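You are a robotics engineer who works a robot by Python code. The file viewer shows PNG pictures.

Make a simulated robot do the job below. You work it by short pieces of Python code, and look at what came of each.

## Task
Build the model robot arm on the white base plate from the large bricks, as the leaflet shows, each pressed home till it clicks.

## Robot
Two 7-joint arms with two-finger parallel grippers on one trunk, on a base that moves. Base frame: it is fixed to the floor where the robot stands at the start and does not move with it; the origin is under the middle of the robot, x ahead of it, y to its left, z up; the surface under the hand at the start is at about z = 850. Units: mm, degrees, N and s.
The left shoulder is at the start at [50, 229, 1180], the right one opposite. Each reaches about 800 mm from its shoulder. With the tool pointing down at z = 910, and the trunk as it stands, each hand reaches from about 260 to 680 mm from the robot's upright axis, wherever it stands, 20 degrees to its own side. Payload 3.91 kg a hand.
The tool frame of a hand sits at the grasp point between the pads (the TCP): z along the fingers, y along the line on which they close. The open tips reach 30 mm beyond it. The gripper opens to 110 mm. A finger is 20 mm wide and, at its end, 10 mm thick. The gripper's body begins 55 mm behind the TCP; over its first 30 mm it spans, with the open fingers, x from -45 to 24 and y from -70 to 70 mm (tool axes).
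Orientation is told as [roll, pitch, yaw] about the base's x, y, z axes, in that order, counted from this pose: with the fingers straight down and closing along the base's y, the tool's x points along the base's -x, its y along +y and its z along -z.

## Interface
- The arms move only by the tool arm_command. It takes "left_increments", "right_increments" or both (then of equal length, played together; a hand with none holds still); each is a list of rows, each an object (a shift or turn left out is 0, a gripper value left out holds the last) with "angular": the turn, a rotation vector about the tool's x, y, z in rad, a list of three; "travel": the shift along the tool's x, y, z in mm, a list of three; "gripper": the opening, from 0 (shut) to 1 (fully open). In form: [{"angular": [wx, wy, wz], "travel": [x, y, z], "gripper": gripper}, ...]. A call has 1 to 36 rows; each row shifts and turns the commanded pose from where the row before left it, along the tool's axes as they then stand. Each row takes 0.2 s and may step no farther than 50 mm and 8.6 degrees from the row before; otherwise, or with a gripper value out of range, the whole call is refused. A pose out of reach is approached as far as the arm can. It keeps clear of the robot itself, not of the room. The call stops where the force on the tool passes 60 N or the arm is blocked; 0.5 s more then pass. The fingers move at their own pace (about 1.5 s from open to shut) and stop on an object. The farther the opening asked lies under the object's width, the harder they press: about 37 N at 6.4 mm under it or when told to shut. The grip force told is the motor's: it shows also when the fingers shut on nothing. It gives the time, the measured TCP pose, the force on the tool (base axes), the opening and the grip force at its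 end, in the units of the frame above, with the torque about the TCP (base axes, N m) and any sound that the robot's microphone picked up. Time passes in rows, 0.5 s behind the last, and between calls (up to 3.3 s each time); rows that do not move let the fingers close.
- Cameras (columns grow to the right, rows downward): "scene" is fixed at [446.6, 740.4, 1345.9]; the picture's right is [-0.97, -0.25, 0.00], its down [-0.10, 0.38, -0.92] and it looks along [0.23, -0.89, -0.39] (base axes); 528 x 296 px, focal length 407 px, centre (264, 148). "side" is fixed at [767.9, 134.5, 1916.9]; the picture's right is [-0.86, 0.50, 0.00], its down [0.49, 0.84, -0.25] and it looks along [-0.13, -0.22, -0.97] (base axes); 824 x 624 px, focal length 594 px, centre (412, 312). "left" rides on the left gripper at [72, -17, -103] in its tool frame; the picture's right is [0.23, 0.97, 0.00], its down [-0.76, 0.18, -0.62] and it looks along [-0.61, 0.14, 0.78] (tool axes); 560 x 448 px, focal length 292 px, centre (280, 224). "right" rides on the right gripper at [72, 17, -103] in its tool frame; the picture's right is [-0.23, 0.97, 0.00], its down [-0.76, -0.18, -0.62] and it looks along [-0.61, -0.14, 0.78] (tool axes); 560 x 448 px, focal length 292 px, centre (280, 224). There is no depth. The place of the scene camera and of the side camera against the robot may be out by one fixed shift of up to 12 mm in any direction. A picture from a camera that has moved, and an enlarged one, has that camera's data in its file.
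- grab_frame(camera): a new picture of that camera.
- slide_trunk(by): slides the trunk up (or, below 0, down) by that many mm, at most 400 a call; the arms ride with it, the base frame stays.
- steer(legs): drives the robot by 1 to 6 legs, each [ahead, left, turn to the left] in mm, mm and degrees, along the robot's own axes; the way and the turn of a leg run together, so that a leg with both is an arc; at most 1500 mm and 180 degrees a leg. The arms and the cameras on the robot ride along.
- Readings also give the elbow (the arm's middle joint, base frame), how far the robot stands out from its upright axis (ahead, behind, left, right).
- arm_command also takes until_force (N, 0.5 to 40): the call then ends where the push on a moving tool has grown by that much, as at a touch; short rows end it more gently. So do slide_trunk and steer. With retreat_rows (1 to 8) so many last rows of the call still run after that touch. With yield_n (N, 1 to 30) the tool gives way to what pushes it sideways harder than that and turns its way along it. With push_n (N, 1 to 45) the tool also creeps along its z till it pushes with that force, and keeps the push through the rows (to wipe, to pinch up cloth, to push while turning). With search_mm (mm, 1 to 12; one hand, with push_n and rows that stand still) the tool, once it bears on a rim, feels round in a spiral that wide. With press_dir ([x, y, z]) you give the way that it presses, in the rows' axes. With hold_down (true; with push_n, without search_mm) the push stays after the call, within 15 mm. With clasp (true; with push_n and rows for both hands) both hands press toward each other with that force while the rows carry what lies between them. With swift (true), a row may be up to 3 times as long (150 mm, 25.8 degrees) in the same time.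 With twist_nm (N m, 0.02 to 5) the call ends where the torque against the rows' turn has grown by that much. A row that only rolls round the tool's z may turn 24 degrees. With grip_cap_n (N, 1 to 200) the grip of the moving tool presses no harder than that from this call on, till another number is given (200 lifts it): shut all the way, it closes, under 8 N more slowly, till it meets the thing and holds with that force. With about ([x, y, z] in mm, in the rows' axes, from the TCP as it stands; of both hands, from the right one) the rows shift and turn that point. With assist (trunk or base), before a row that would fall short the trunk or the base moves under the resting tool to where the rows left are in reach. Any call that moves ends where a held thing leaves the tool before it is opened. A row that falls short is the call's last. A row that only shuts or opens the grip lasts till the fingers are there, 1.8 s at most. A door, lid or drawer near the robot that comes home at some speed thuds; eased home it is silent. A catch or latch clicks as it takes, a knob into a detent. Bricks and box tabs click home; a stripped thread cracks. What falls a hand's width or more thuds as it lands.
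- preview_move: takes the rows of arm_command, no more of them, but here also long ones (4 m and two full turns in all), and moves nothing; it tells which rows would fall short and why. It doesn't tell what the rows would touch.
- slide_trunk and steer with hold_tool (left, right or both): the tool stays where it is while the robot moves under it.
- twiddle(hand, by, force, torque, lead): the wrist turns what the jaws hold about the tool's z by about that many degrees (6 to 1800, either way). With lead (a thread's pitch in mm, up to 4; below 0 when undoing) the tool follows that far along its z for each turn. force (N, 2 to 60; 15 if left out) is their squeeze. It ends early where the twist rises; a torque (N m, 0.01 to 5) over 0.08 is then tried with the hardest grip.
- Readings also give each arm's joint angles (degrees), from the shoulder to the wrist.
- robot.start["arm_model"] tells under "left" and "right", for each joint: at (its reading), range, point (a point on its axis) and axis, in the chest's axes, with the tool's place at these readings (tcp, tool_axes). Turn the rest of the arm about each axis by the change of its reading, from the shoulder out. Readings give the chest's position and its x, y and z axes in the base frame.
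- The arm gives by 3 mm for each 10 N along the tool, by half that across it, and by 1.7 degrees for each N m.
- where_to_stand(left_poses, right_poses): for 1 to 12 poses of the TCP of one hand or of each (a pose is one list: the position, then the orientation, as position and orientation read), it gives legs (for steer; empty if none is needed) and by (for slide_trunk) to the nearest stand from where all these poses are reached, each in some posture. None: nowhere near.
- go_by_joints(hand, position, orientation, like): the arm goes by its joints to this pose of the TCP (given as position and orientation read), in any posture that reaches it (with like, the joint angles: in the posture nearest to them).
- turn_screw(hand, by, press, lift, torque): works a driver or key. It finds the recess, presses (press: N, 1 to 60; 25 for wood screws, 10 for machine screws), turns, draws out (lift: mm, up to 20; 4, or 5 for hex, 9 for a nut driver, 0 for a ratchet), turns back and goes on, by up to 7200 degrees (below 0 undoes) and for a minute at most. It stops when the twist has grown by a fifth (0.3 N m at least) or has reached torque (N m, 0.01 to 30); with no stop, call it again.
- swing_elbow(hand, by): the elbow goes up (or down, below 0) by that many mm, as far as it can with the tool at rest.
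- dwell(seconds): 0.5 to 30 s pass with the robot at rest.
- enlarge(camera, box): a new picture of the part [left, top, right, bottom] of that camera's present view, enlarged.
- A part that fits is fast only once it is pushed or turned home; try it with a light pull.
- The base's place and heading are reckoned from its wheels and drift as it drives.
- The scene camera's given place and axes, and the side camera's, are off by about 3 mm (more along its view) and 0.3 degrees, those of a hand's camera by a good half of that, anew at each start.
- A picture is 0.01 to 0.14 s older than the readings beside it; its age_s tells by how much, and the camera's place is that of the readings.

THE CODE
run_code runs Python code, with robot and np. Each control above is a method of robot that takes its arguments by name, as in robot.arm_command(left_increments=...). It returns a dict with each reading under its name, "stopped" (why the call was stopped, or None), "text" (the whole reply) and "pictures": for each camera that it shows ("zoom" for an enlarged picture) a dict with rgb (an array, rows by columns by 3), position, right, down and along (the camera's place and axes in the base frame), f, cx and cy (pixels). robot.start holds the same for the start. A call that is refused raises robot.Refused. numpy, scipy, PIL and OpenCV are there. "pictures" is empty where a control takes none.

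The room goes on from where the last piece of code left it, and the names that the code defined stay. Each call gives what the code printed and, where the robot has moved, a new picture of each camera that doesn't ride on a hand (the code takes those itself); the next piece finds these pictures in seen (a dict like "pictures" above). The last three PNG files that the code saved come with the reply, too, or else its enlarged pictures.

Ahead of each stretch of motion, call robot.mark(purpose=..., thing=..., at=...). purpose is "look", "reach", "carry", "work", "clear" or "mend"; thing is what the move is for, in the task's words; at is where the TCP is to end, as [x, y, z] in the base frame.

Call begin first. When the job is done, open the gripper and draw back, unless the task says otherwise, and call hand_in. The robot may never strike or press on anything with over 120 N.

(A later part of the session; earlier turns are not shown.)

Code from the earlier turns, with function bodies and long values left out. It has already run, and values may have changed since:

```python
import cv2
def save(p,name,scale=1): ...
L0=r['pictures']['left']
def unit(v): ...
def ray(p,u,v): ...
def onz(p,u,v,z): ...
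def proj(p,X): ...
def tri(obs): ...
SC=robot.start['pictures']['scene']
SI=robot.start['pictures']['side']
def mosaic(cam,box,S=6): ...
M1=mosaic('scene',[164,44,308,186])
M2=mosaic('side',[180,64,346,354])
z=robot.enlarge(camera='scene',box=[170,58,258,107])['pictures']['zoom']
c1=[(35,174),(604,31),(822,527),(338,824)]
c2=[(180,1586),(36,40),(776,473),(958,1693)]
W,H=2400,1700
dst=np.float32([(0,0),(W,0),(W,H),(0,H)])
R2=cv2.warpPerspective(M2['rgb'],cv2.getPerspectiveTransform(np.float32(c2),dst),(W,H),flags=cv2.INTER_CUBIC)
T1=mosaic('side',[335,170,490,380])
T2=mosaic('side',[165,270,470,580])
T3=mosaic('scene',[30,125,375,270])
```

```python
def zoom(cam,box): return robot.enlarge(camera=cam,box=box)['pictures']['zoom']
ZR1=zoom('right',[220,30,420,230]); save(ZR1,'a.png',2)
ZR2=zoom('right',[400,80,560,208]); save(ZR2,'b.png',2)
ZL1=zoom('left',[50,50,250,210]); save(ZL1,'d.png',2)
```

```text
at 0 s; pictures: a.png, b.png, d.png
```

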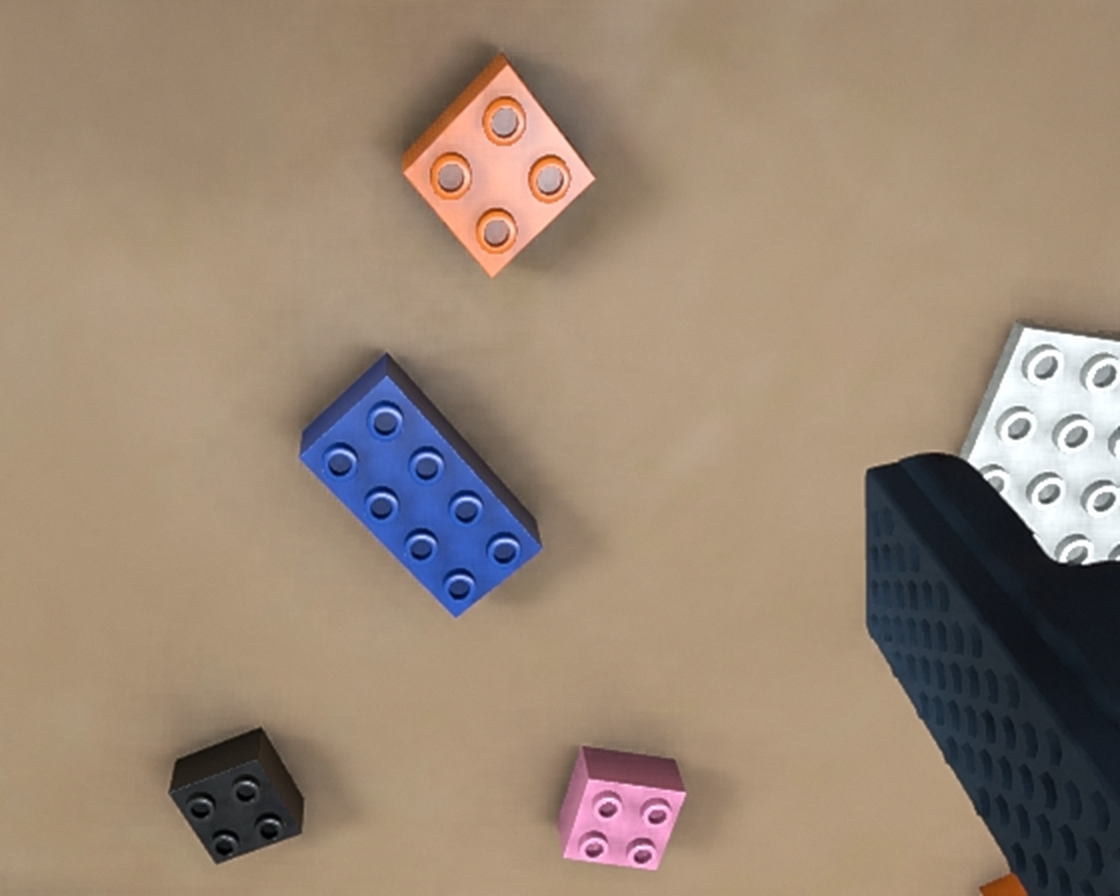

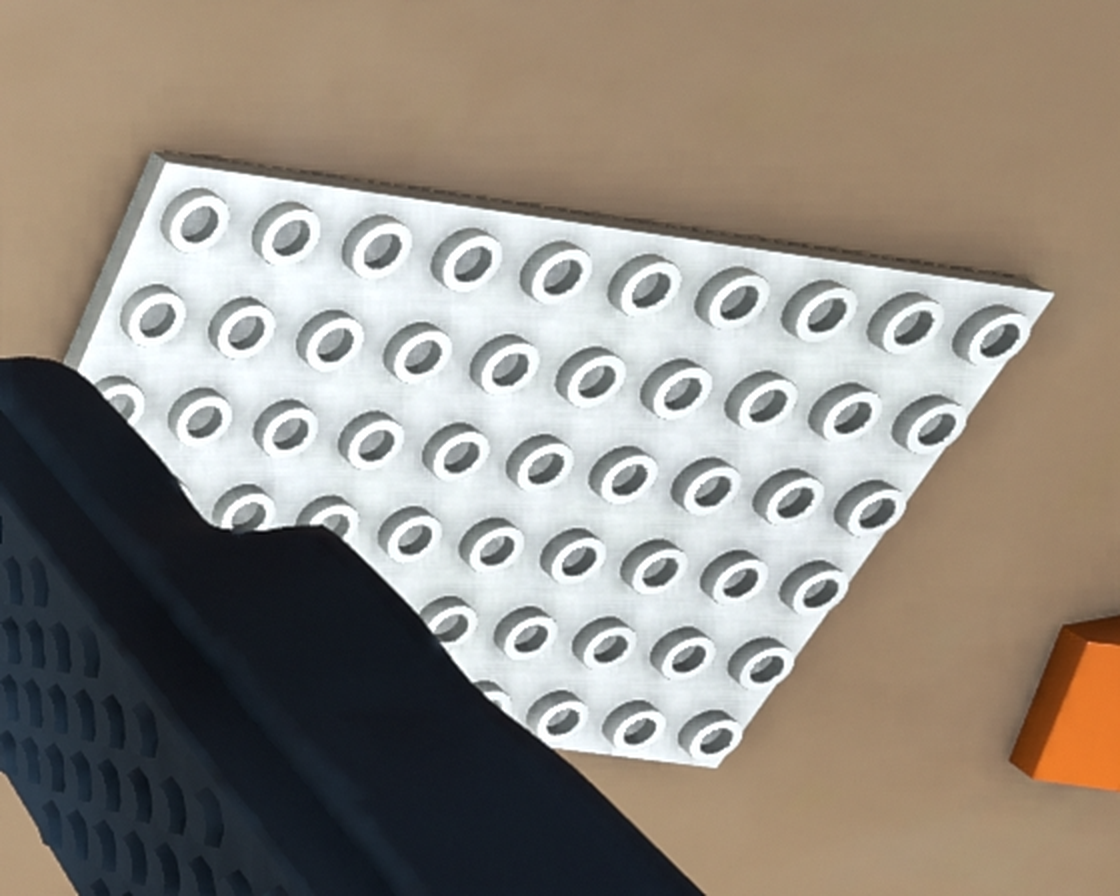

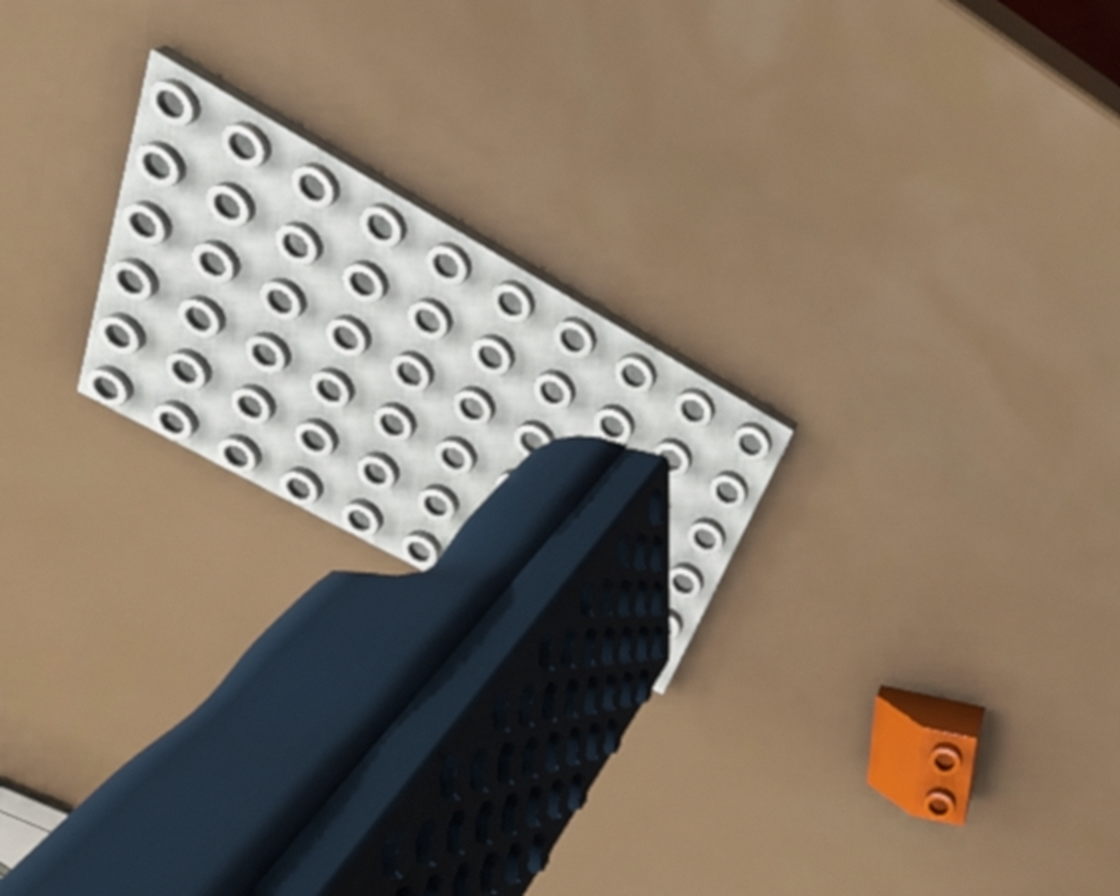

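```python
np.set_printoptions(precision=2,suppress=True,linewidth=160)
h=lambda u,v:(u/2,v/2)
O={'A':[(T1,750,630),(T3,1757,407),(ZR2,*h(163,161)),(ZL1,*h(151,51))],
'B':[(T1,844,1126),(T3,1546,590),(ZR2,*h(1054,293)),(ZL1,*h(794,431))],
'C':[(T1,533,1176),(T3,1331,508),(ZR2,*h(716,768)),(ZL1,*h(662,693))]}
for k,o in O.items(): print(k,tri(o[:2]),tri(o[2:]))
for nm,o in {'blue':[(T1,496,138),(T3,1829,194),(ZR1,*h(339,461))],'or':[(T1,722,155),(T3,1955,244),(ZR1,*h(450,176))]}.items(): print(nm,tri(o[:2]),tri(o))
```

```text
A (array([ 517.96, -120.28,  863.57]), [array([-4.7,  4.9]), array([ 5.1, -1.2])]) (array([ 520.36, -131.81,  852.25]), [array([-0.1, -1.8]), array([-0.2,  1.1])])
B (array([574.6 ,  27.08, 863.26]), [array([-4.3,  4.9]), array([ 5.4, -1.1])]) (array([577.75,  18.  , 851.51]), [array([ 0.1, -2.8]), array([-0.4,  1.6])])
C (array([662.54,  -6.72, 862.78]), [array([-3.8,  4.8]), array([ 4.9, -0.9])]) (array([666.72, -16.54, 851.93]), [array([-0.1, -2.2]), array([-0.5,  1.3])])
blue (array([ 506.39, -296.69,  880.2 ]), [array([-5.1,  5.3]), array([ 4.8, -1.3])]) (array([ 505.85, -303.85,  875.64]), [array([-15. ,  -6.9]), array([6.7, 1.5]), array([ 7.8, -2.3])])
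or (array([ 447.84, -255.37,  881.03]), [array([-5.4,  5.3]), array([ 5.2, -1.5])]) (array([ 447.4 , -263.09,  875.88]), [array([-17.9,  -7.4]), array([5.9, 1.8]), array([ 9.6, -5.6])])
at 0 s; pictures: none, as the robot has not moved
```

```python
from scipy.optimize import least_squares
from scipy.spatial.transform import Rotation as Rot
t2=lambda u,v:(u/0.8,v/0.8)
# stud tops: (object, local x, local y) ; local coordinates in pitches
OBS=[]
def add(obj,cam,P,pts,conv=lambda u,v:(u,v)):
    for (lx,ly,lz),(u,v) in pts: OBS.append((obj,cam,P,(lx,ly,lz),conv(u,v)))
S_='s';T_='t';B_='b'
# plate: local x along A->B (to the left), local y = toward the robot (right-handed)
add('plate','side',T1,[((-5,3,T_),(750,630)),((5,3,T_),(844,1126)),((5,-3,T_),(533,1176)),((-5,-3,T_),(450,675)),((-4.5,2.5,S_),(731,652)),((4.5,2.5,S_),(816,1102)),((4.5,-2.5,S_),(554,1144)),((-4.5,-2.5,S_),(477,692))])
add('plate','scene',T3,[((-5,3,T_),(1757,407)),((5,3,T_),(1546,590)),((5,-3,T_),(1331,508)),((5,3,B_),(1546,603)),((5,-3,B_),(1332,520)),((-4.5,2.5,S_),(1733,400)),((4.5,2.5,S_),(1540,566)),((4.5,-2.5,S_),(1358,495)),((-4.5,-2.5,S_),(1562,345))])
add('plate','right',ZR2,[((-5,3,T_),(163,161)),((5,3,T_),(1054,293)),((5,-3,T_),(716,768)),((-4.5,2.5,S_),(198,221)),((4.5,2.5,S_),(997,338)),((4.5,-2.5,S_),(713,736))],h)
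add('plate','left',ZL1,[((-5,3,T_),(151,51)),((5,3,T_),(794,431)),((5,-3,T_),(662,693)),((-5,-3,T_),(78,389)),((-4.5,2.5,S_),(173,101)),((4.5,2.5,S_),(750,441)),((-4.5,-2.5,S_),(108,385))],h)
# helper: side view, give stud pixels; local coords are found by nearest match
ZT=848.
def corr(P,cam,C):
    q=dict(P); R=Rot.from_rotvec(np.radians(C[cam][3:])).as_matrix()
    q['position']=np.array(P['position'])+C[cam][:3]
    for k in('right','down','along'): q[k]=R@np.array(P[k])
    return q
C={'side':np.array([3,-10,-11,0,0,0.]),'scene':np.array([3,-10,-11,0,0,0.]),'left':np.zeros(6),'right':np.zeros(6)}
picks={
'blueR':((4,2),[(T1,'side',[(496,138),(540,162),(420,258),(463,282)]),(T3,'scene',[(1829,194),(1842,204),(1732,205),(1746,219)]),(ZR1,'right',[h(339,461),h(385,421),h(459,586),h(504,550)])]),
'orR':((2,2),[(T1,'side',[(722,155),(766,178),(698,195),(742,218)]),(T3,'scene',[(1955,244),(1973,261),(1922,249),(1940,265)]),(ZR1,'right',[h(450,176),h(504,121),h(549,179),h(496,232)])]),
'black':((2,2),[(T1,'side',[(124,105),(156,140),(86,135),(117,171)]),(T3,'scene',[(1613,116),(1645,117),(1612,128),(1646,129)]),(ZR1,'right',[h(201,807),h(246,790),h(269,828),h(225,845)])]),
'pink':((2,2),[(T1,'side',[(183,469),(234,464),(189,517),(240,511)]),(T3,'scene',[(1510,204),(1539,213),(1489,216),(1519,225)]),(ZR1,'right',[h(607,807),h(657,812),h(594,848),h(642,852)])]),
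'or23':((3,2),[(T2,'side',[t2(71,77),t2(112,83),t2(47,157),t2(89,163)]),(T3,'scene',[(882,68),(938,56),(952,65),(895,77)])]),
'blueL':((4,2),[(T2,'side',[t2(549,531),t2(592,538),t2(519,661),t2(562,668)]),(T3,'scene',[(764,305),(870,275),(886,289),(780,319)])]),
'white':((6,2),[(T2,'side',[t2(159,721),t2(137,762),t2(353,818),t2(331,860)]),(T3,'scene',[(527,233),(566,228),(535,312),(575,306)])]),
'red':((2,2),[(T2,'side',[t2(367,1354),t2(413,1354),t2(364,1405),t2(410,1405)]),(T3,'scene',[(103,499),(149,482),(166,499),(120,516)])]),
'rnd1':((2,2),[(T2,'side',[t2(884,629),t2(922,653),t2(897,691),t2(860,667)]),(T3,'scene',[(935,410),(976,406),(980,426),(937,431)])]),
'rnd2':((2,2),[(T2,'side',[t2(919,845),t2(964,845),t2(964,891),t2(918,891)]),(T3,'scene',[(791,512),(829,494),(854,511),(816,529)])]),
'orL':((2,2),[(T2,'side',[t2(1014,1214),t2(1050,1245),t2(1019,1283),t2(984,1252)]),(T3,'scene',[(509,686),(561,682),(549,713),(497,717)])]),
}
init={'plate':np.array([593.,-74,69.])}
for k,((nx,ny),views) in picks.items():
    P,cam,px=views[0]; pts=np.array([onz(corr(P,cam,C),u,v,ZT+24)[:2] for u,v in px]); c=pts.mean(0)
    d=sorted([pts[i]-pts[0] for i in(1,2,3)],key=np.linalg.norm)[1]
    a=np.degrees(np.arctan2(d[1],d[0])); init[k]=np.array([*c,a])
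    Rm=Rot.from_euler('z',a,degrees=True).as_matrix()[:2,:2]
    for P,cam,px in views:
        for u,v in px:
            l=Rm.T@(onz(corr(P,cam,C),u,v,ZT+24)[:2]-c)/16
            OBS.append((k,cam,P,(np.sign(l[0])*(nx-1)/2,np.sign(l[1])*(ny-1)/2,S_),(u,v)))
# slopes: local +x = toward the sloping side
add('slope1','side',T1,[((-.5,.5,S_),(203,955)),((-.5,-.5,S_),(169,996))]); 
add('slope1','scene',T3,[((-.5,.5,S_),(1275,323)),((-.5,-.5,S_),(1236,325)),((1,1,B_),(1299,398)),((1,-1,B_),(1223,402))])
add('slope2','side',T2,[((-.5,.5,S_),(1339,667)),((-.5,-.5,S_),(1377,645))],t2); 
add('slope2','scene',T3,[((-.5,.5,S_),(1236,589)),((-.5,-.5,S_),(1281,595)),((-1,1,B_),(1210,654)),((-1,-1,B_),(1297,667))])
add('slope2','left',ZL1,[((-.5,.5,S_),(939,804)),((-.5,-.5,S_),(945,758))],h)
init['slope1']=np.array([720,-100,110.]); init['slope2']=np.array([650,60,-90.])
add('red','scene',T3,[]) 
names=list(init); cams=['side','scene','left','right']
def unpack(x):
    g=x[:9]; Cc={c:x[9+6*i:15+6*i].copy() for i,c in enumerate(cams)}
    for c in('side','scene'): Cc[c][:3]+=g[6:9]
    ob={n:x[33+3*i:36+3*i] for i,n in enumerate(names)}
    return g,Cc,ob
def res(x,detail=False):
    g,Cc,ob=unpack(x); zt,pitch,hb,hp,hs=g[:5]; r=[]
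    for o,cam,P,(lx,ly,lz),uv in OBS:
        a=np.radians(ob[o][2]); H=hp if o=='plate' else hb
        X=np.array([ob[o][0]+pitch*(lx*np.cos(a)-ly*np.sin(a)),ob[o][1]+pitch*(lx*np.sin(a)+ly*np.cos(a)),zt+{'b':0,'t':H,'s':H+hs}[lz]])
        e=proj(corr(P,cam,Cc),X)-uv; r+=list(e/0.7)
        if detail and np.abs(e).max()>1.5: print(o,cam,lx,ly,lz,e)
    for i,c in enumerate(cams):
        s=(3,.3) if i<2 else (1.5,.18)
        r+=list(x[9+6*i:12+6*i]/s[0])+list(x[12+6*i:15+6*i]/s[1])
    r+=list(g[6:9]/8)+[(hs-4.5)/1,(pitch-16)/0.1,g[5]]
    return np.array(r)
x0=np.concatenate([[848,16,19.2,6.4,4.5,0,3,-10,-11],np.zeros(24)]+[init[n] for n in names])
sol=least_squares(res,x0,loss='soft_l1'); res(sol.x,True)
g,C,OB=unpack(sol.x); print(g); print(C)
for n in names: print(n,OB[n])
```

```text
plate side 5 3 t [1.53 0.3 ]
plate side -5 -3 t [-2.24  0.14]
plate scene 5 -3 t [-1.15 -1.91]
plate scene 5 -3 b [-2.01 -1.13]
plate scene -4.5 2.5 s [-1.63  0.76]
plate scene 4.5 2.5 s [ 0.19 -2.65]
plate scene 4.5 -2.5 s [ 1.61 -0.43]
plate left -5 3 t [ 0.48 -2.44]
blueR scene -1.5 0.5 s [1.28 3.65]
slope2 scene -1 1 b [-1.89  0.06]
[846.37  15.99  18.69   5.6    3.86  -0.     3.03  -4.71  -3.63]
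{'side': array([ 5.54, -7.3 , -3.53, -0.03, -0.01,  0.11]), 'scene': array([ 1.27, -3.14, -4.2 ,  0.1 ,  0.17, -0.03]), 'left': array([ 0.73, -0.62, -0.68,  0.03, -0.08, -0.05]), 'right': array([-0.88,  0.81,  0.84, -0.19, -0.01,  0.08])}
plate [593.1  -74.05  69.07]
blueR [ 525.55 -290.23   29.4 ]
orR [ 452.13 -256.91  120.34]
black [ 612.31 -369.39  100.44]
pink [ 645.32 -250.24   67.37]
or23 [ 985.08 -349.77   49.84]
blueL [910.63 -95.95  50.12]
white [1038.18  -90.82  124.58]
red [1080.26  113.     60.04]
rnd1 [815.22 -15.23 117.88]
rnd2 [834.86  58.51 150.15]
orL [874.1  183.7  110.33]
slope1 [ 724.28 -111.28  111.32]
slope2 [667.53  60.61 -90.02]
at 0 s; pictures: none, as the robot has not moved
```

```python
ZT=g[0]
si=corr(SI,'side',C); sc=corr(SC,'scene',C)
for nm,uv in {'front1':(493,170),'front2':(598,620),'back1':(147,162),'back2':(178,620),'rightedge':(300,136),'rightedge2':(420,118)}.items(): print(nm,onz(si,*uv,ZT))
print('left corner',onz(L0,780/1.5,388/1.5,ZT), onz(L0,225/1.5,0,ZT))
print('scene',onz(sc,411,157,ZT),onz(sc,293,295,ZT))
B1=mosaic('side',[500,0,824,480],S=2.5); save(B1,'a.png')
B2=mosaic('scene',[250,0,528,296],S=3); save(B2,'b.png')
B3=mosaic('side',[0,0,330,624],S=2); save(B3,'c.png')
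for nm,p in {'or23':[985,-350,880,0,0,-40],'white':[1038,-91,880,0,0,-55],'red':[1080,113,880,0,0,-30]}.items():
    for hd in('left','right'):
        r=robot.where_to_stand(**{hd+'_poses':[p]}); print(nm,hd,r['text'])
```

```text
front1 [ 348.84 -286.69  846.37]
front2 [631.21 486.82 846.37]
back1 [ 934.61 -646.47  846.37]
back2 [1224.94  142.97  846.37]
rightedge [ 644.77 -545.46  846.37]
rightedge2 [ 415.17 -459.72  846.37]
left corner [706.4  707.62 846.37] [435.06 -38.43 846.37]
scene [ 295.67 -416.65  846.37] [529.05 214.91 846.37]
or23 left legs: None
by: None
or23 right legs: None
by: None
white left legs: [[300.0, 225.0, 0.0], [0.0, 0.0, -90.0]]
by: -100.0
white right legs: [[300.0, 150.0, 0.0], [0.0, 0.0, 60.0]]
by: -200.0
red left legs: [[375.0, 375.0, 0.0], [0.0, 0.0, -90.0]]
by: -200.0
red right legs: [[375.0, 375.0, 0.0], [0.0, 0.0, 60.0]]
by: -100.0
at 0 s; pictures: scene, side, a.png, b.png, c.png
```

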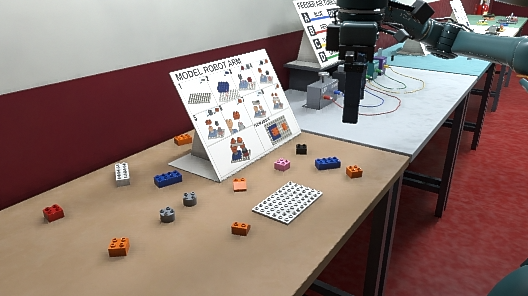

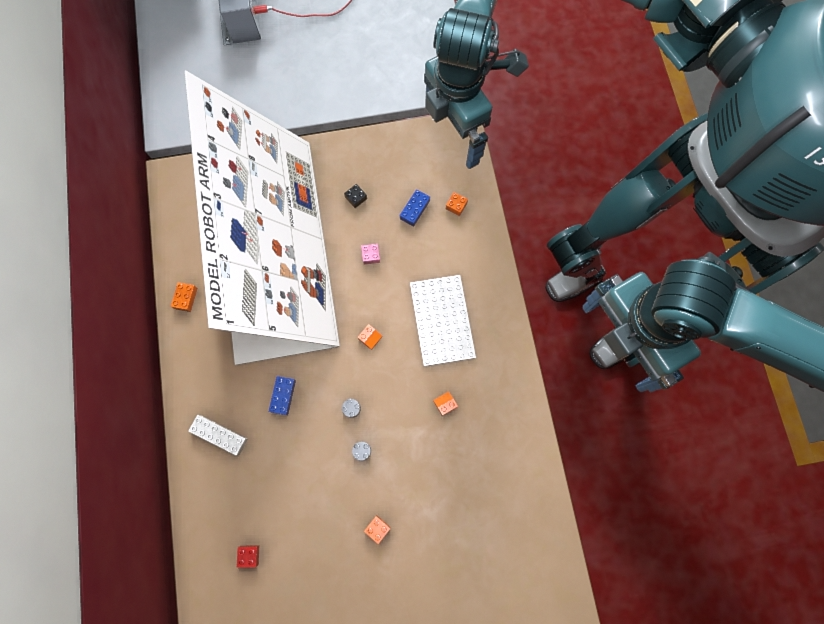

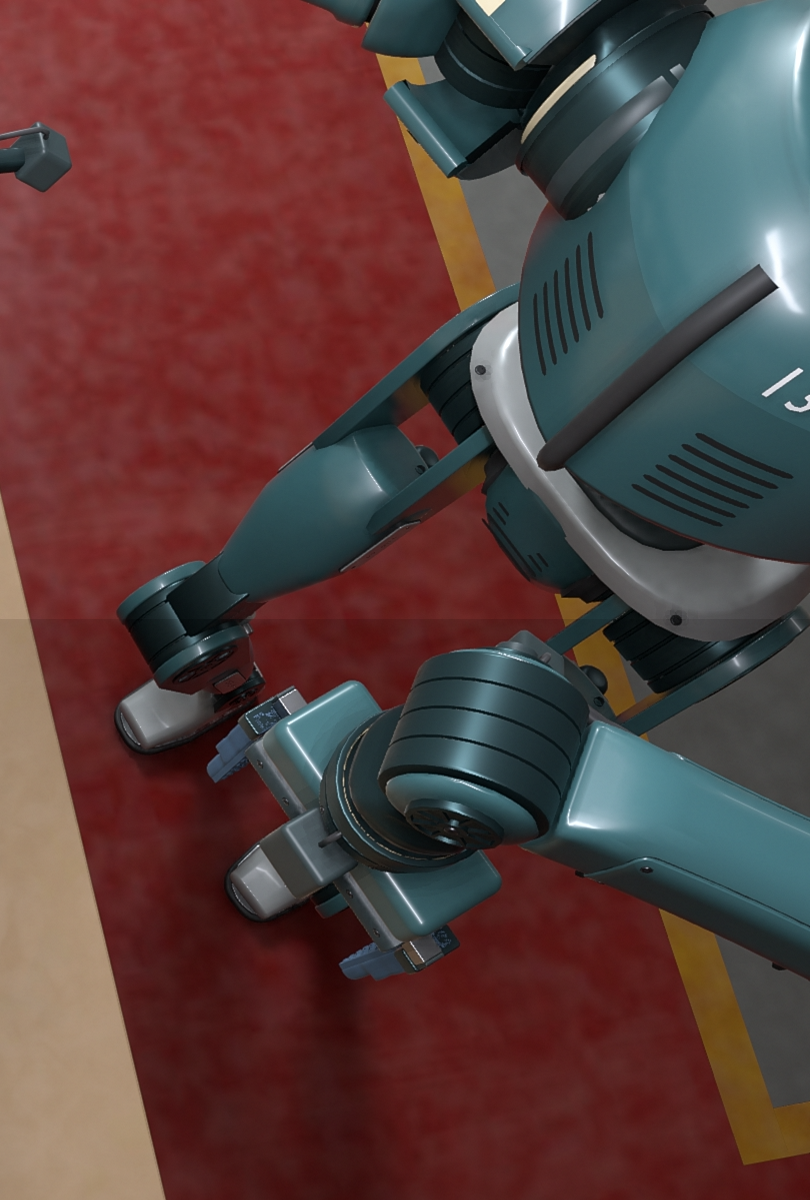

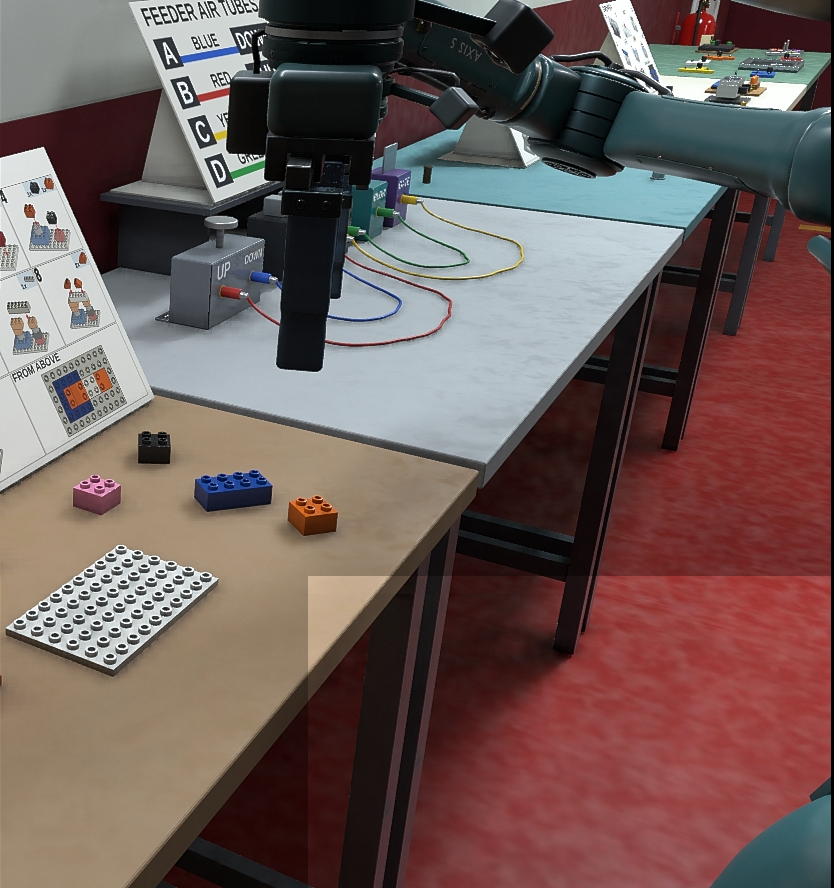

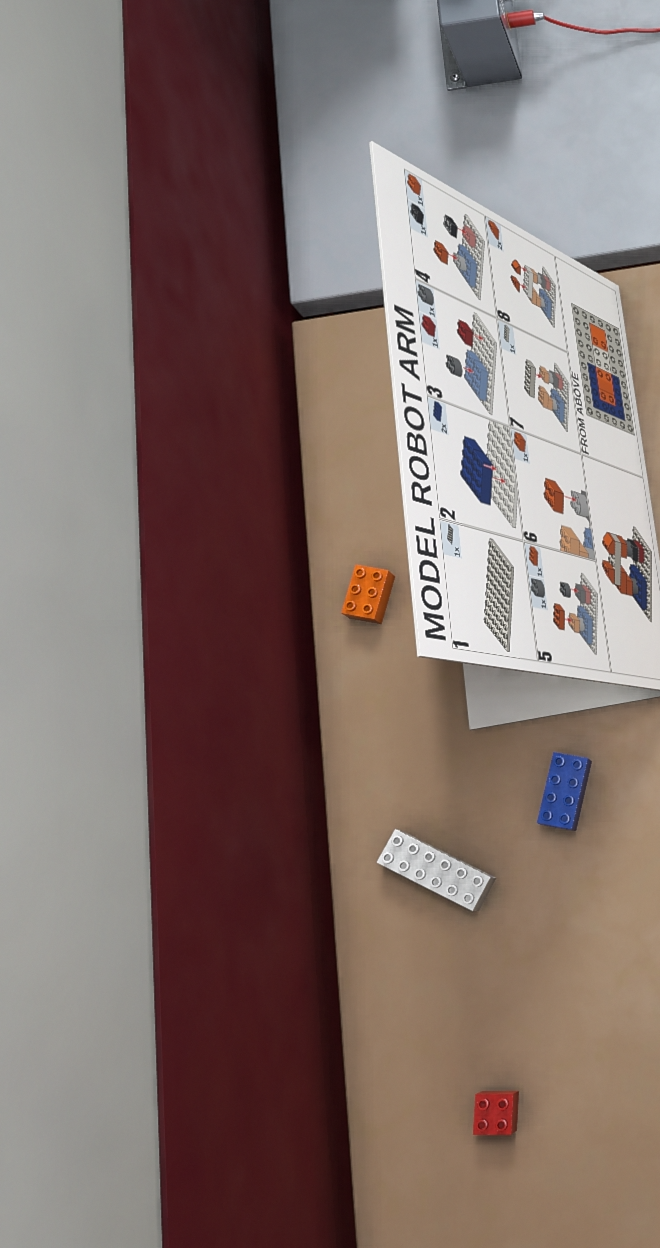

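```python
import time
TA=np.radians(-20.05); nD=np.array([np.cos(TA),np.sin(TA),0]); nL=np.array([-np.sin(TA),np.cos(TA),0])
def toD(p): p=np.array(p,float); return np.array([p[0]*nD[0]+p[1]*nD[1],p[0]*nL[0]+p[1]*nL[1]]+list(p[2:]))
def frD(d,l,z): return nD*d+nL*l+[0,0,z]
for n in names: print(n,toD(OB[n][:2]),round(OB[n][2]+20.05,1))
m1=corr(M1,'scene',C); m2=corr(M2,'side',C); t3=corr(T3,'scene',C)
for a,b in zip(c1,c2): print('leaflet',toD(tri([(m1,*a),(m2,*b)])[0]))
for uv in [(22,722),(160,665),(275,698)]: print('foot',uv,toD(onz(m1,*uv,ZT+3)))
# dado line
def planeN(P,a,b): return np.cross(ray(P,*a),ray(P,*b))
n1=planeN(si,(61.5,0),(81,624)); n2=planeN(sc,(164+2/6,44+91/6),(164+400/6,44+24/6))
for l in(-200,300):
    X=np.linalg.solve([n1,n2,nL],[n1@si['position'],n2@sc['position'],l]); print('dado',toD(X))
t0=time.time()
for hd in ('left','right'):
  for d,l in [(850,300),(900,300),(950,300),(1000,300),(1020,300),(1040,300),(1040,400),(1060,350)]:
    p=list(frD(d,l,885))+[0,0,-20]
    r=robot.where_to_stand(**{hd+'_poses':[p]}); lg=r['legs']
    print(hd,d,l,lg,r['by'],toD(lg[0][:2]) if lg else None, round(time.time()-t0))
```

```text
plate [582.54 133.78] 89.1
blueR [593.2  -92.46] 49.5
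orR [512.81 -86.33] 140.4
black [ 701.84 -137.08] 120.5
pink [692.   -13.83] 87.4
or23 [1045.29    9.15] 69.9
blueL [888.33 222.06] 70.2
white [1006.39  270.61] 144.6
red [976.05 476.51] 80.1
rnd1 [771.03 265.19] 137.9
rnd2 [764.2  341.19] 170.2
orL [758.14 472.25] 130.4
slope1 [718.53 143.78] 131.4
slope2 [606.3  285.79] -70.0
leaflet [ 925.75  150.62 1110.85]
leaflet [ 926.11 -269.66 1110.13]
leaflet [ 775.95 -267.37  854.53]
leaflet [775.51 150.35 852.08]
foot (22, 722) [964.28 152.39 849.37]
foot (160, 665) [956.46  69.04 849.37]
foot (275, 698) [885.03  65.88 849.37]
dado [1126.27 -200.   1089.42]
dado [1116.39  300.   1108.73]
left 850 300 [[225.0, 0.0, 0.0], [0.0, 0.0, -60.0]] 0.0 [211.36  77.14] 0
left 900 300 [[225.0, 0.0, 0.0], [0.0, 0.0, -60.0]] -100.0 [211.36  77.14] 1
left 950 300 [[300.0, 225.0, 0.0], [0.0, 0.0, -90.0]] -100.0 [204.68 314.22] 1
left 1000 300 [[300.0, 225.0, 0.0], [0.0, 0.0, -90.0]] -100.0 [204.68 314.22] 2
left 1020 300 None None None 2
left 1040 300 None None None 2
left 1040 400 None None None 3
left 1060 350 None None None 3
right 850 300 [[375.0, 300.0, 0.0]] -100.0 [249.42 410.38] 4
right 900 300 [[300.0, 225.0, 0.0], [0.0, 0.0, 30.0]] -100.0 [204.68 314.22] 4
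right 950 300 [[300.0, 150.0, 0.0], [0.0, 0.0, 60.0]] -200.0 [230.39 243.76] 4
right 1000 300 [[300.0, 150.0, 0.0], [0.0, 0.0, 60.0]] -200.0 [230.39 243.76] 5
right 1020 300 [[300.0, 150.0, 0.0], [0.0, 0.0, 60.0]] -200.0 [230.39 243.76] 5
right 1040 300 None None None 6
right 1040 400 None None None 6
right 1060 350 None None None 6
at 0 s; pictures: scene, side
```

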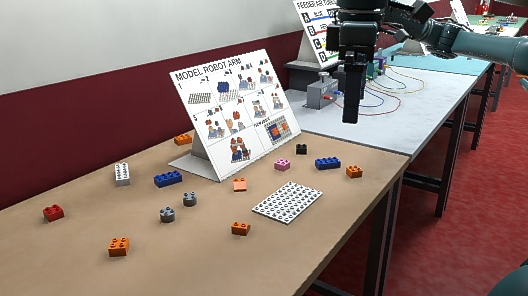

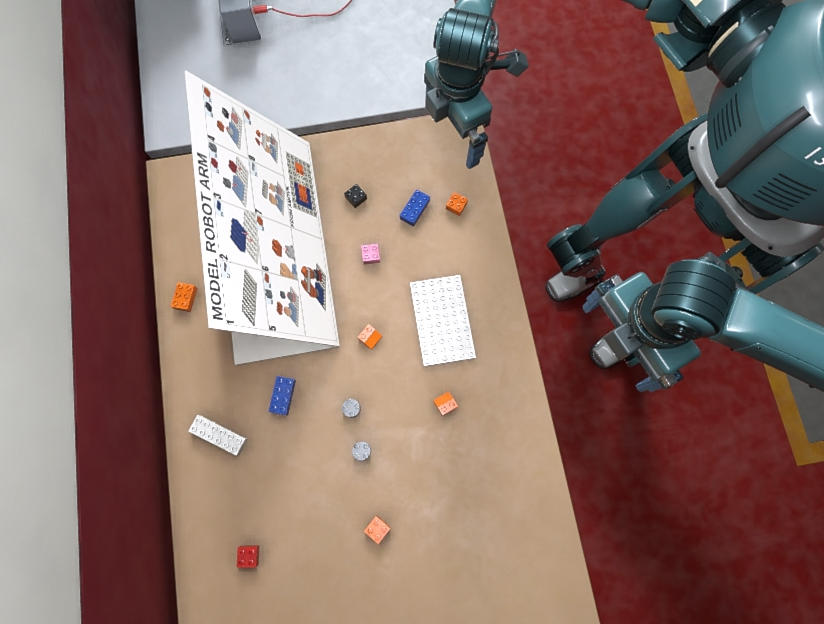

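```python
best={}
for hd in ('left','right'):
  for d in (900,960,1000,1015,1030):
    for l in (200,270,340,410,480,550):
      p=list(frD(d,l,885))+[0,0,-20]
      r=robot.where_to_stand(**{hd+'_poses':[p]}); lg=r['legs']
      if lg:
        hdg=sum(x[2] for x in lg)+20; dd=toD(lg[0][:2])
        k=(hdg,r['by']); best.setdefault(k,set()).add((round(dd[0]),round(dd[1]),hd[0],d))
for k in sorted(best): print(k,sorted(best[k])[-4:])
```

```text
(-70.0, -200.0) [(224, 481, 'l', 960), (224, 481, 'l', 1000), (224, 481, 'l', 1015)]
(-70.0, -100.0) [(205, 314, 'l', 1015), (211, 77, 'l', 960), (211, 77, 'l', 1000), (211, 77, 'l', 1015)]
(-40.0, -200.0) [(230, 244, 'l', 900)]
(-40.0, -100.0) [(211, 77, 'l', 900), (224, 481, 'l', 900)]
(20.0, -100.0) [(678, 1205, 'r', 1000), (678, 1205, 'r', 1015), (678, 1205, 'r', 1030)]
(50.0, -100.0) [(205, 314, 'r', 900)]
(80.0, -200.0) [(230, 244, 'r', 960), (230, 244, 'r', 1000), (230, 244, 'r', 1015), (230, 244, 'r', 1030)]
(80.0, -100.0) [(224, 481, 'r', 960), (224, 481, 'r', 1000), (224, 481, 'r', 1015), (224, 481, 'r', 1030)]
(80.0, 0.0) [(205, 314, 'r', 900), (224, 481, 'r', 900)]
at 0 s; pictures: scene, side
```

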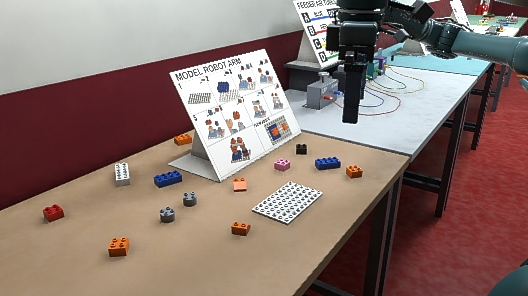

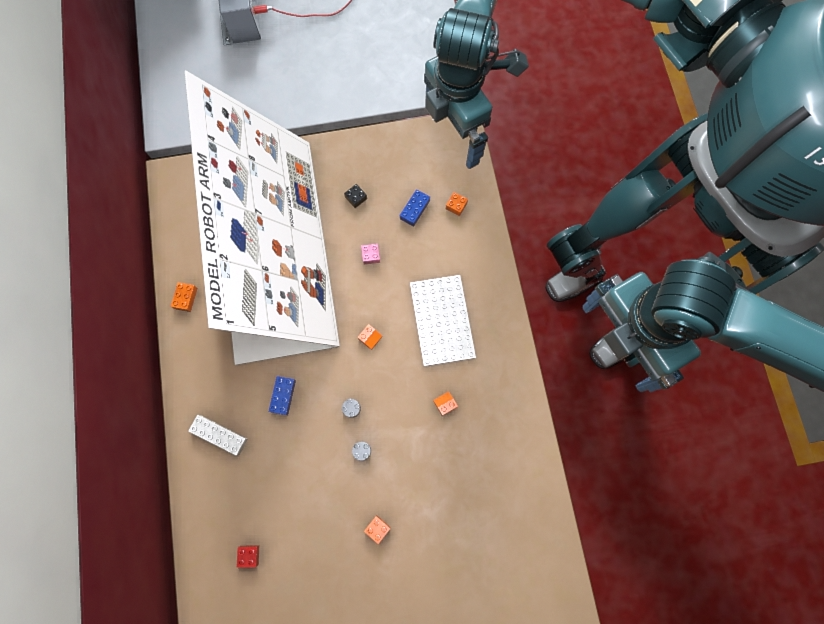

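```python
AM=robot.start['arm_model']
def Rz(a): a=np.radians(a); return np.array([[np.cos(a),-np.sin(a),0],[np.sin(a),np.cos(a),0],[0,0,1]])
R0T=np.diag([-1.,1,-1])
def rpy2R(o): return Rot.from_euler('xyz',o,degrees=True).as_matrix()@R0T
def R2rpy(R): return Rot.from_matrix(R@R0T).as_euler('xyz',degrees=True)
def rodr(ax,a):
    K=np.array([[0,-ax[2],ax[1]],[ax[2],0,-ax[0]],[-ax[1],ax[0],0]]); return np.eye(3)+np.sin(a)*K+(1-np.cos(a))*K@K
_AM={hd:dict(at=np.array(m['at']),rng=np.array(m['range']),pt=np.array(m['point']),ax=np.array([unit(a) for a in m['axis']]),tcp=np.array(m['tcp']),R=Rot.from_matrix(np.array(m['tool_axes']).T).as_matrix()) for hd,m in AM.items()}
def fk(hd,q):
    m=_AM[hd]; R=np.eye(3); t=np.zeros(3); pts=[];axs=[]
    for i in range(7):
        pts.append(R@m['pt'][i]+t); axs.append(R@m['ax'][i])
        Ri=rodr(m['ax'][i],np.radians(q[i]-m['at'][i])); t=t+R@(m['pt'][i]-Ri@m['pt'][i]); R=R@Ri
    return R@m['tcp']+t,R@m['R'],np.array(pts),np.array(axs)
def jac(p,pts,axs): return np.vstack([np.cross(axs,p-pts).T,axs.T*200])
def ik(hd,p,R,q0,it=60,null=None):
    q=np.array(q0,float); rng=_AM[hd]['rng']
    for k in range(it):
        pp,RR,pts,axs=fk(hd,q); e=np.r_[p-pp,Rot.from_matrix(R@RR.T).as_rotvec()*200]
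        if np.abs(e).max()<0.05 and null is None: return q,True
        J=jac(pp,pts,axs); n=np.linalg.norm(e)
        if n>60: e*=60/n
        dq=J.T@np.linalg.solve(J@J.T+25*np.eye(6),e)
        q=np.clip(q+np.degrees(dq),rng[:,0],rng[:,1])
    return q,np.abs(e).max()<0.5
def selfmotion(hd,p,R,q,step=4,nmax=100):
    out=[q]
    for sg in(1,-1):
        qq=q.copy(); prev=None
        for k in range(nmax):
            pp,RR,pts,axs=fk(hd,qq); n=np.linalg.svd(jac(pp,pts,axs))[2][-1]
            if prev is None: n=n*sg*np.sign(n[np.argmax(abs(n))])
            elif n@prev<0: n=-n
            prev=n; q2=qq+n*step; rng=_AM[hd]['rng']
            if (q2<rng[:,0]).any() or (q2>rng[:,1]).any(): break
            q2,ok=ik(hd,p,R,q2,8)
            if not ok: break
            qq=q2; out.append(qq) if sg>0 else out.insert(0,qq)
    return out
def margin(hd,q): r=_AM[hd]['rng']; return np.minimum(q-r[:,0],r[:,1]-q)
# all in table frame D: stand=(d,l,heading,chest z)
def toChest(st,p,R): Rm=Rz(st[2]); return Rm.T@(np.array(p)-[st[0],st[1],st[3]]),Rm.T@R
def frChest(st,P): return P@Rz(st[2]).T+[st[0],st[1],st[3]]
def solve_all(hd,st,p,R,tries=6):
    pc,Rc=toChest(st,p,R); rs=np.random.RandomState(0); rng=_AM[hd]['rng']
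    seeds=[_AM[hd]['at'].copy() for _ in range(tries)]
    for i,s in enumerate(seeds):
        s[6]=[-120,0,120][i%3]
        if i>=3: s[:6]=[70,70,-60,70,-80,90]
        q,ok=ik(hd,pc,Rc,s)
        if ok: return selfmotion(hd,pc,Rc,q)
    return []
ZG=846+36
targets={'plateL0':(582.5,166,ZG+6),'plateR0':(582.5,86,ZG+6),'plateL5':(582.5,150,ZG+130),'blueR':(593,-92,ZG),'orR':(513,-86,ZG),'black':(702,-137,ZG),'blueL':(888,222,ZG),'white':(1006,271,ZG),'red':(976,476,ZG),'rnd1':(771,265,ZG),'orL':(758,472,ZG),'slope1':(718,144,ZG),'slope2':(606,286,ZG)}
for st in [(225,330,-72,1120),(225,330,-72,1180),(225,280,-60,1120)]:
    print(st, frChest(st,np.array([50,229,0])))
    for n,p in targets.items():
        S=solve_all('left',st,p,rpy2R([0,0,-45]))
        if not S: print('  ',n,'none'); continue
        q=max(S,key=lambda q:margin('left',q)[:6].min())
        print('  ',n,len(S),np.round(q),round(margin('left',q)[:6].min()),np.round(frChest(st,fk('left',q)[2][3])))
```

```text
(225, 330, -72, 1120) [ 458.24  353.21 1120.  ]
   plateL0 53 [ 131.   81. -145.  144.  -98.   77.  -93.] 0 [ 765.  395. 1147.]
   plateR0 43 [ 117.   65. -130.  129.  -91.   71.  -92.] 15 [ 761.  308. 1174.]
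   plateL5 40 [ 157.   75. -141.  139.  -70.   89.  -96.] 5 [ 755.  396. 1201.]
   blueR 42 [  96.   40. -108.   88.  -84.   76. -107.] 39 [ 712.  175. 1141.]
   orR 41 [  96.   34. -106.   94.  -86.   77.  -94.] 38 [ 690.  147. 1140.]
   black 51 [  95.   36. -110.   59.  -78.   77. -132.] 37 [ 699.  157. 1135.]
   blueL 61 [  33.  103.  -54.   92.  -79.   70. -162.] 44 [ 743.  466. 1171.]
   white none
   red 85 [ 43. 115. -90.  66. -51.  62. 147.] 32 [ 709.  517. 1203.]
   rnd1 57 [ 113.  119. -114.  123. -101.   93. -147.] 21 [ 688.  554. 1060.]
   orL none
   slope1 74 [ 112.   92. -121.  121.  -95.   83. -124.] 23 [ 757.  439. 1113.]
   slope2 none
(225, 330, -72, 1180) [ 458.24  353.21 1180.  ]
   plateL0 55 [ 114.   77. -142.  140. -110.   68.  -89.] 4 [ 768.  370. 1198.]
   plateR0 48 [ 104.   63. -128.  126. -101.   66.  -90.] 18 [ 762.  291. 1205.]
   plateL5 46 [ 145.   77. -142.  141.  -82.   83.  -94.] 3 [ 761.  389. 1237.]
   blueR 48 [  86.   40. -105.   85.  -91.   73. -107.] 42 [ 709.  171. 1160.]
   orR 46 [  88.   33. -106.   91.  -93.   73.  -94.] 41 [ 686.  143. 1163.]
   black 51 [  86.   35. -105.   56.  -83.   74. -133.] 41 [ 693.  152. 1155.]
   blueL 56 [  47.   97.  -73.   89.  -84.   65. -161.] 50 [ 750.  458. 1197.]
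   white 72 [  77.   87. -102.   53.  -75.   70.  170.] 45 [ 762.  418. 1168.]
   red 87 [ 23. 108. -91.  62. -30.  50. 137.] 39 [ 735.  475. 1252.]
   rnd1 70 [ 104.  115. -121.  119. -104.   78. -146.] 25 [ 697.  548. 1142.]
   orL 64 [-11. 130. -90. 120.  49.  15.  69.] 17 [ 708.  398. 1359.]
   slope1 66 [  99.   89. -121.  118. -100.   71. -122.] 26 [ 761.  424. 1174.]
   slope2 none
(225, 280, -60, 1120) [ 448.32  351.2  1120.  ]
   plateL0 46 [ 129.   66. -144.  143.  -95.   67.  -94.] 1 [ 747.  389. 1195.]
   plateR0 41 [ 116.   52. -129.  129.  -89.   66.  -94.] 15 [ 746.  308. 1197.]
   plateL5 37 [ 154.   61. -141.  138.  -65.   78. -104.] 6 [ 720.  411. 1258.]
   blueR 42 [  95.   30. -106.   87.  -85.   76. -108.] 39 [ 706.  178. 1140.]
   orR 43 [  97.   23. -107.   94.  -85.   75.  -95.] 40 [ 683.  150. 1148.]
   black 50 [  94.   25. -108.   58.  -78.   78. -133.] 37 [ 691.  157. 1132.]
   blueL 58 [ 101.   87. -110.   90.  -89.   81. -163.] 34 [ 733.  475. 1120.]
   white 58 [  97.   77. -111.   52.  -80.   79.  169.] 36 [ 751.  422. 1123.]
   red 87 [ 48. 104. -75.  62. -68.  71. 151.] 43 [ 695.  536. 1160.]
   rnd1 69 [ 120.  107. -123.  121.  -99.   90. -149.] 23 [ 681.  552. 1074.]
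   orL 5 [ 118.  144. -103.  121. -108.  104.  172.] 3 [ 513.  632. 1005.]
   slope1 50 [ 108.   79. -120.  119.  -93.   78. -126.] 25 [ 747.  437. 1134.]
   slope2 none
at 0 s; pictures: none, as the robot has not moved
```

```python
T=[('left','blueL',(888,222,ZG),250),('left','pl',(598,166,ZG+6),89),('right','blueR',(593,-92,ZG),-40),('right','pl',(566,166,ZG+6),-1),
('left','red',(976,476,ZG),80),('left','pl',(582,86,ZG+6),89),('left','rnd1',(771,265,ZG),48),('left','pl',(582,166,ZG+25),89),('right','black',(702,-137,ZG),-60),('right','pl',(582,86,ZG+25),-1),('right','orR',(513,-86,ZG),-40),('right','pl',(582,166,ZG+45),-1),('left','rnd2',(764,341,ZG),80),('left','pl',(582,86,ZG+45),89)]
for st in [(232,245,-38,1180),(235,265,-35,1180)]:
    print(st, frChest(st,np.array([50,229,0])),frChest(st,np.array([50,-229,0])))
    for hd,n,p,psi in T:
        S=solve_all(hd,st,p,rpy2R([0,0,psi]))
        if not S: print('  ',n,'none'); continue
        q=max(S,key=lambda q:margin(hd,q)[:6].min())
        print('  ',hd,n,len(S),np.round(q),round(margin(hd,q)[:6].min()),np.round(frChest(st,fk(hd,q)[2][3])))
# hip width from symmetric screws on the pelvis
b1=corr(B1,'side',C)
for z in (750,800,850,900,950,1000): print(z,onz(b1,481,370,z),onz(b1,676,620,z),onz(b1,805,625,z),onz(b1,470,310,z))
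```

```text
(232, 245, -38, 1180) [ 412.39  394.67 1180.  ] [ 130.41   33.76 1180.  ]
   left blueL 55 [  86.   52. -104.   72.  -87.   73.  127.] 42 [ 717.  453. 1160.]
   left pl 42 [ 103.   41. -127.  126.  -99.   62.   31.] 18 [ 720.  399. 1223.]
   right blueR 49 [  84.   16. -102.   80.  -93.   76. -113.] 39 [ 325. -206. 1147.]
   right pl 35 [  68.  -10.  -90.   88. -112.   93. -120.] 13 [ 396.  -82. 1068.]
   left red 56 [  82.   67. -104.   45.  -77.   73.  -86.] 42 [ 692.  528. 1156.]
   left pl 42 [  96.   29. -116.  114.  -95.   67.   32.] 30 [ 715.  327. 1198.]
   left rnd1 50 [  88.   69. -107.  107.  -97.   72.  -55.] 37 [ 688.  537. 1169.]
   left pl 41 [ 111.   37. -131.  129.  -95.   58.   34.] 15 [ 713.  384. 1257.]
   right black 46 [  79.  -10.  -90.   22.  -96.   81. -125.] 13 [ 409.  -90. 1123.]
   right pl 44 [  75.    0.  -89.   89. -105.   91. -128.] 23 [ 378. -135. 1099.]
   right orR 44 [  86.   29. -105.  102.  -97.   74. -103.] 41 [ 270. -242. 1155.]
   right pl 34 [  77.  -12.  -90.   86. -103.   92. -120.] 11 [ 411.  -81. 1112.]
   left rnd2 58 [  92.   82. -113.  113.  -98.   71.  -30.] 31 [ 647.  598. 1174.]
   left pl 42 [ 105.   28. -119.  116.  -87.   65.   31.] 28 [ 709.  328. 1243.]
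(235, 265, -35, 1180) [ 407.31  423.91 1180.  ] [ 144.61   48.74 1180.  ]
   left blueL 52 [  85.   44. -103.   66.  -86.   73.  127.] 42 [ 716.  454. 1156.]
   left pl 42 [ 101.   34. -123.  121.  -96.   62.   29.] 23 [ 715.  404. 1220.]
   right blueR 48 [  86.   23. -104.   83.  -92.   74. -114.] 41 [ 326. -202. 1155.]
   right pl 40 [  70.   -3.  -90.   93. -110.   92. -118.] 20 [ 404.  -87. 1075.]
   left red 54 [  83.   60. -105.   44.  -77.   73.  -83.] 42 [ 694.  540. 1154.]
   left pl 44 [  91.   23. -110.  107.  -95.   71.   29.] 37 [ 707.  341. 1178.]
   left rnd1 48 [  85.   61. -103.  103.  -97.   73.  -54.] 41 [ 694.  542. 1160.]
   left pl 41 [ 106.   32. -125.  124.  -93.   60.   33.] 20 [ 709.  394. 1246.]
   right black 46 [  79.   -1.  -90.   32.  -96.   81. -122.] 22 [ 407. -107. 1121.]
   right pl 48 [  80.    7.  -94.   94. -100.   85. -126.] 30 [ 386. -140. 1126.]
   right orR 44 [  88.   35. -107.  104.  -97.   73. -105.] 40 [ 269. -235. 1163.]
   right pl 39 [  79.   -5.  -91.   91. -101.   90. -118.] 18 [ 418.  -86. 1119.]
   left rnd2 53 [  91.   74. -112.  110.  -97.   71.  -28.] 34 [ 660.  604. 1174.]
   left pl 43 [  98.   23. -111.  109.  -89.   71.   29.] 35 [ 705.  343. 1214.]
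750 [ -93.9  -150.89  750.  ] [-93.97 117.38 750.  ] [-183.99  174.67  750.  ] [-121.21 -203.28  750.  ]
800 [ -56.62 -138.93  800.  ] [-56.69 117.8  800.  ] [-142.84  172.63  800.  ] [ -82.76 -189.08  800.  ]
850 [ -19.34 -126.98  850.  ] [-19.41 118.23 850.  ] [-101.69  170.59  850.  ] [ -44.31 -174.87  850.  ]
900 [  17.93 -115.03  900.  ] [ 17.87 118.65 900.  ] [-60.54 168.55 900.  ] [  -5.86 -160.67  900.  ]
950 [  55.21 -103.08  950.  ] [ 55.15 119.07 950.  ] [-19.4  166.51 950.  ] [  32.59 -146.47  950.  ]
1000 [  92.49  -91.13 1000.  ] [  92.43  119.49 1000.  ] [  21.75  164.47 1000.  ] [  71.04 -132.26 1000.  ]
at 0 s; pictures: none, as the robot has not moved
```

```python
LAST=dict(robot.start)
def upd(r):
    LAST.update({k:v for k,v in r.items() if k not in('pictures',)}); return r
def arc_to(d,l,hdg):
    x,y,th=LAST['robot x, y, heading']; tgt=frD(d,l,0)[:2]; turn=hdg+np.degrees(TA)-th
    D=Rz(-th)[:2,:2]@(tgt-[x,y]); a=np.radians(turn)
    v=Rz(-turn/2)[:2,:2]@D*((a/2)/np.sin(a/2) if abs(a)>1e-6 else 1)
    return [float(v[0]),float(v[1]),float(turn)]
leg=arc_to(235,265,-35); print(leg)
robot.mark(purpose='reach',thing='blue brick',at=[float(v) for v in frD(687,103,1181)])
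r=upd(robot.steer(legs=[leg])); print(r['text'])
print(toD(r['robot x, y, heading'][:2]),toD(r['left_position']),toD(r['right_position']))
save(robot.grab_frame(camera='left')['pictures']['left'],'a.png',1.5);save(robot.grab_frame(camera='right')['pictures']['right'],'b.png',1.5)
```

```text
[207.32378022992674, 307.40011250778855, -54.849999999999994]
t: 3.2
left_position: [686.5, -139.0, 1181.8]
left_orientation: [0.0, 0.0, -54.4]
left_contact_force: [-0.3, -0.6, 0.0]
left_moment: [0.01, 0.01, -0.01]
left_finger_gap: 110.3
left_grasp_force: 0.0
left_joint angles: [126.3, 29.0, -106.3, 87.9, -58.9, 93.9, -124.6]
left_elbow: [774.5, 147.5, 1342.1]
right_position: [346.9, -376.2, 1098.9]
right_orientation: [-0.1, 0.0, -54.4]
right_contact_force: [-0.1, -0.2, -0.1]
right_moment: [0.03, -0.02, -0.03]
right_finger_gap: 109.9
right_grasp_force: 0.1
right_joint angles: [86.8, 54.2, -65.9, 99.2, -88.3, 111.6, -135.0]
right_elbow: [75.1, -309.7, 1179.0]
trunk travel left (down, up): [-400.0, 103.0]
robot x, y, heading: [318.2, 160.6, -54.6]
stands out: [510.0, 295.0, 432.0, 540.0]
chest position: [314.8, 163.1, 1180.7]
chest axes: [[0.5808, -0.814, 0.0001], [0.814, 0.5808, -0.0001], [0.0, 0.0002, 1.0]]
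[243.85 259.96] [ 692.55  104.78 1181.8 ] [ 454.85 -234.47 1098.9 ]
at 3 s; pictures: scene, side, a.png, b.png
```

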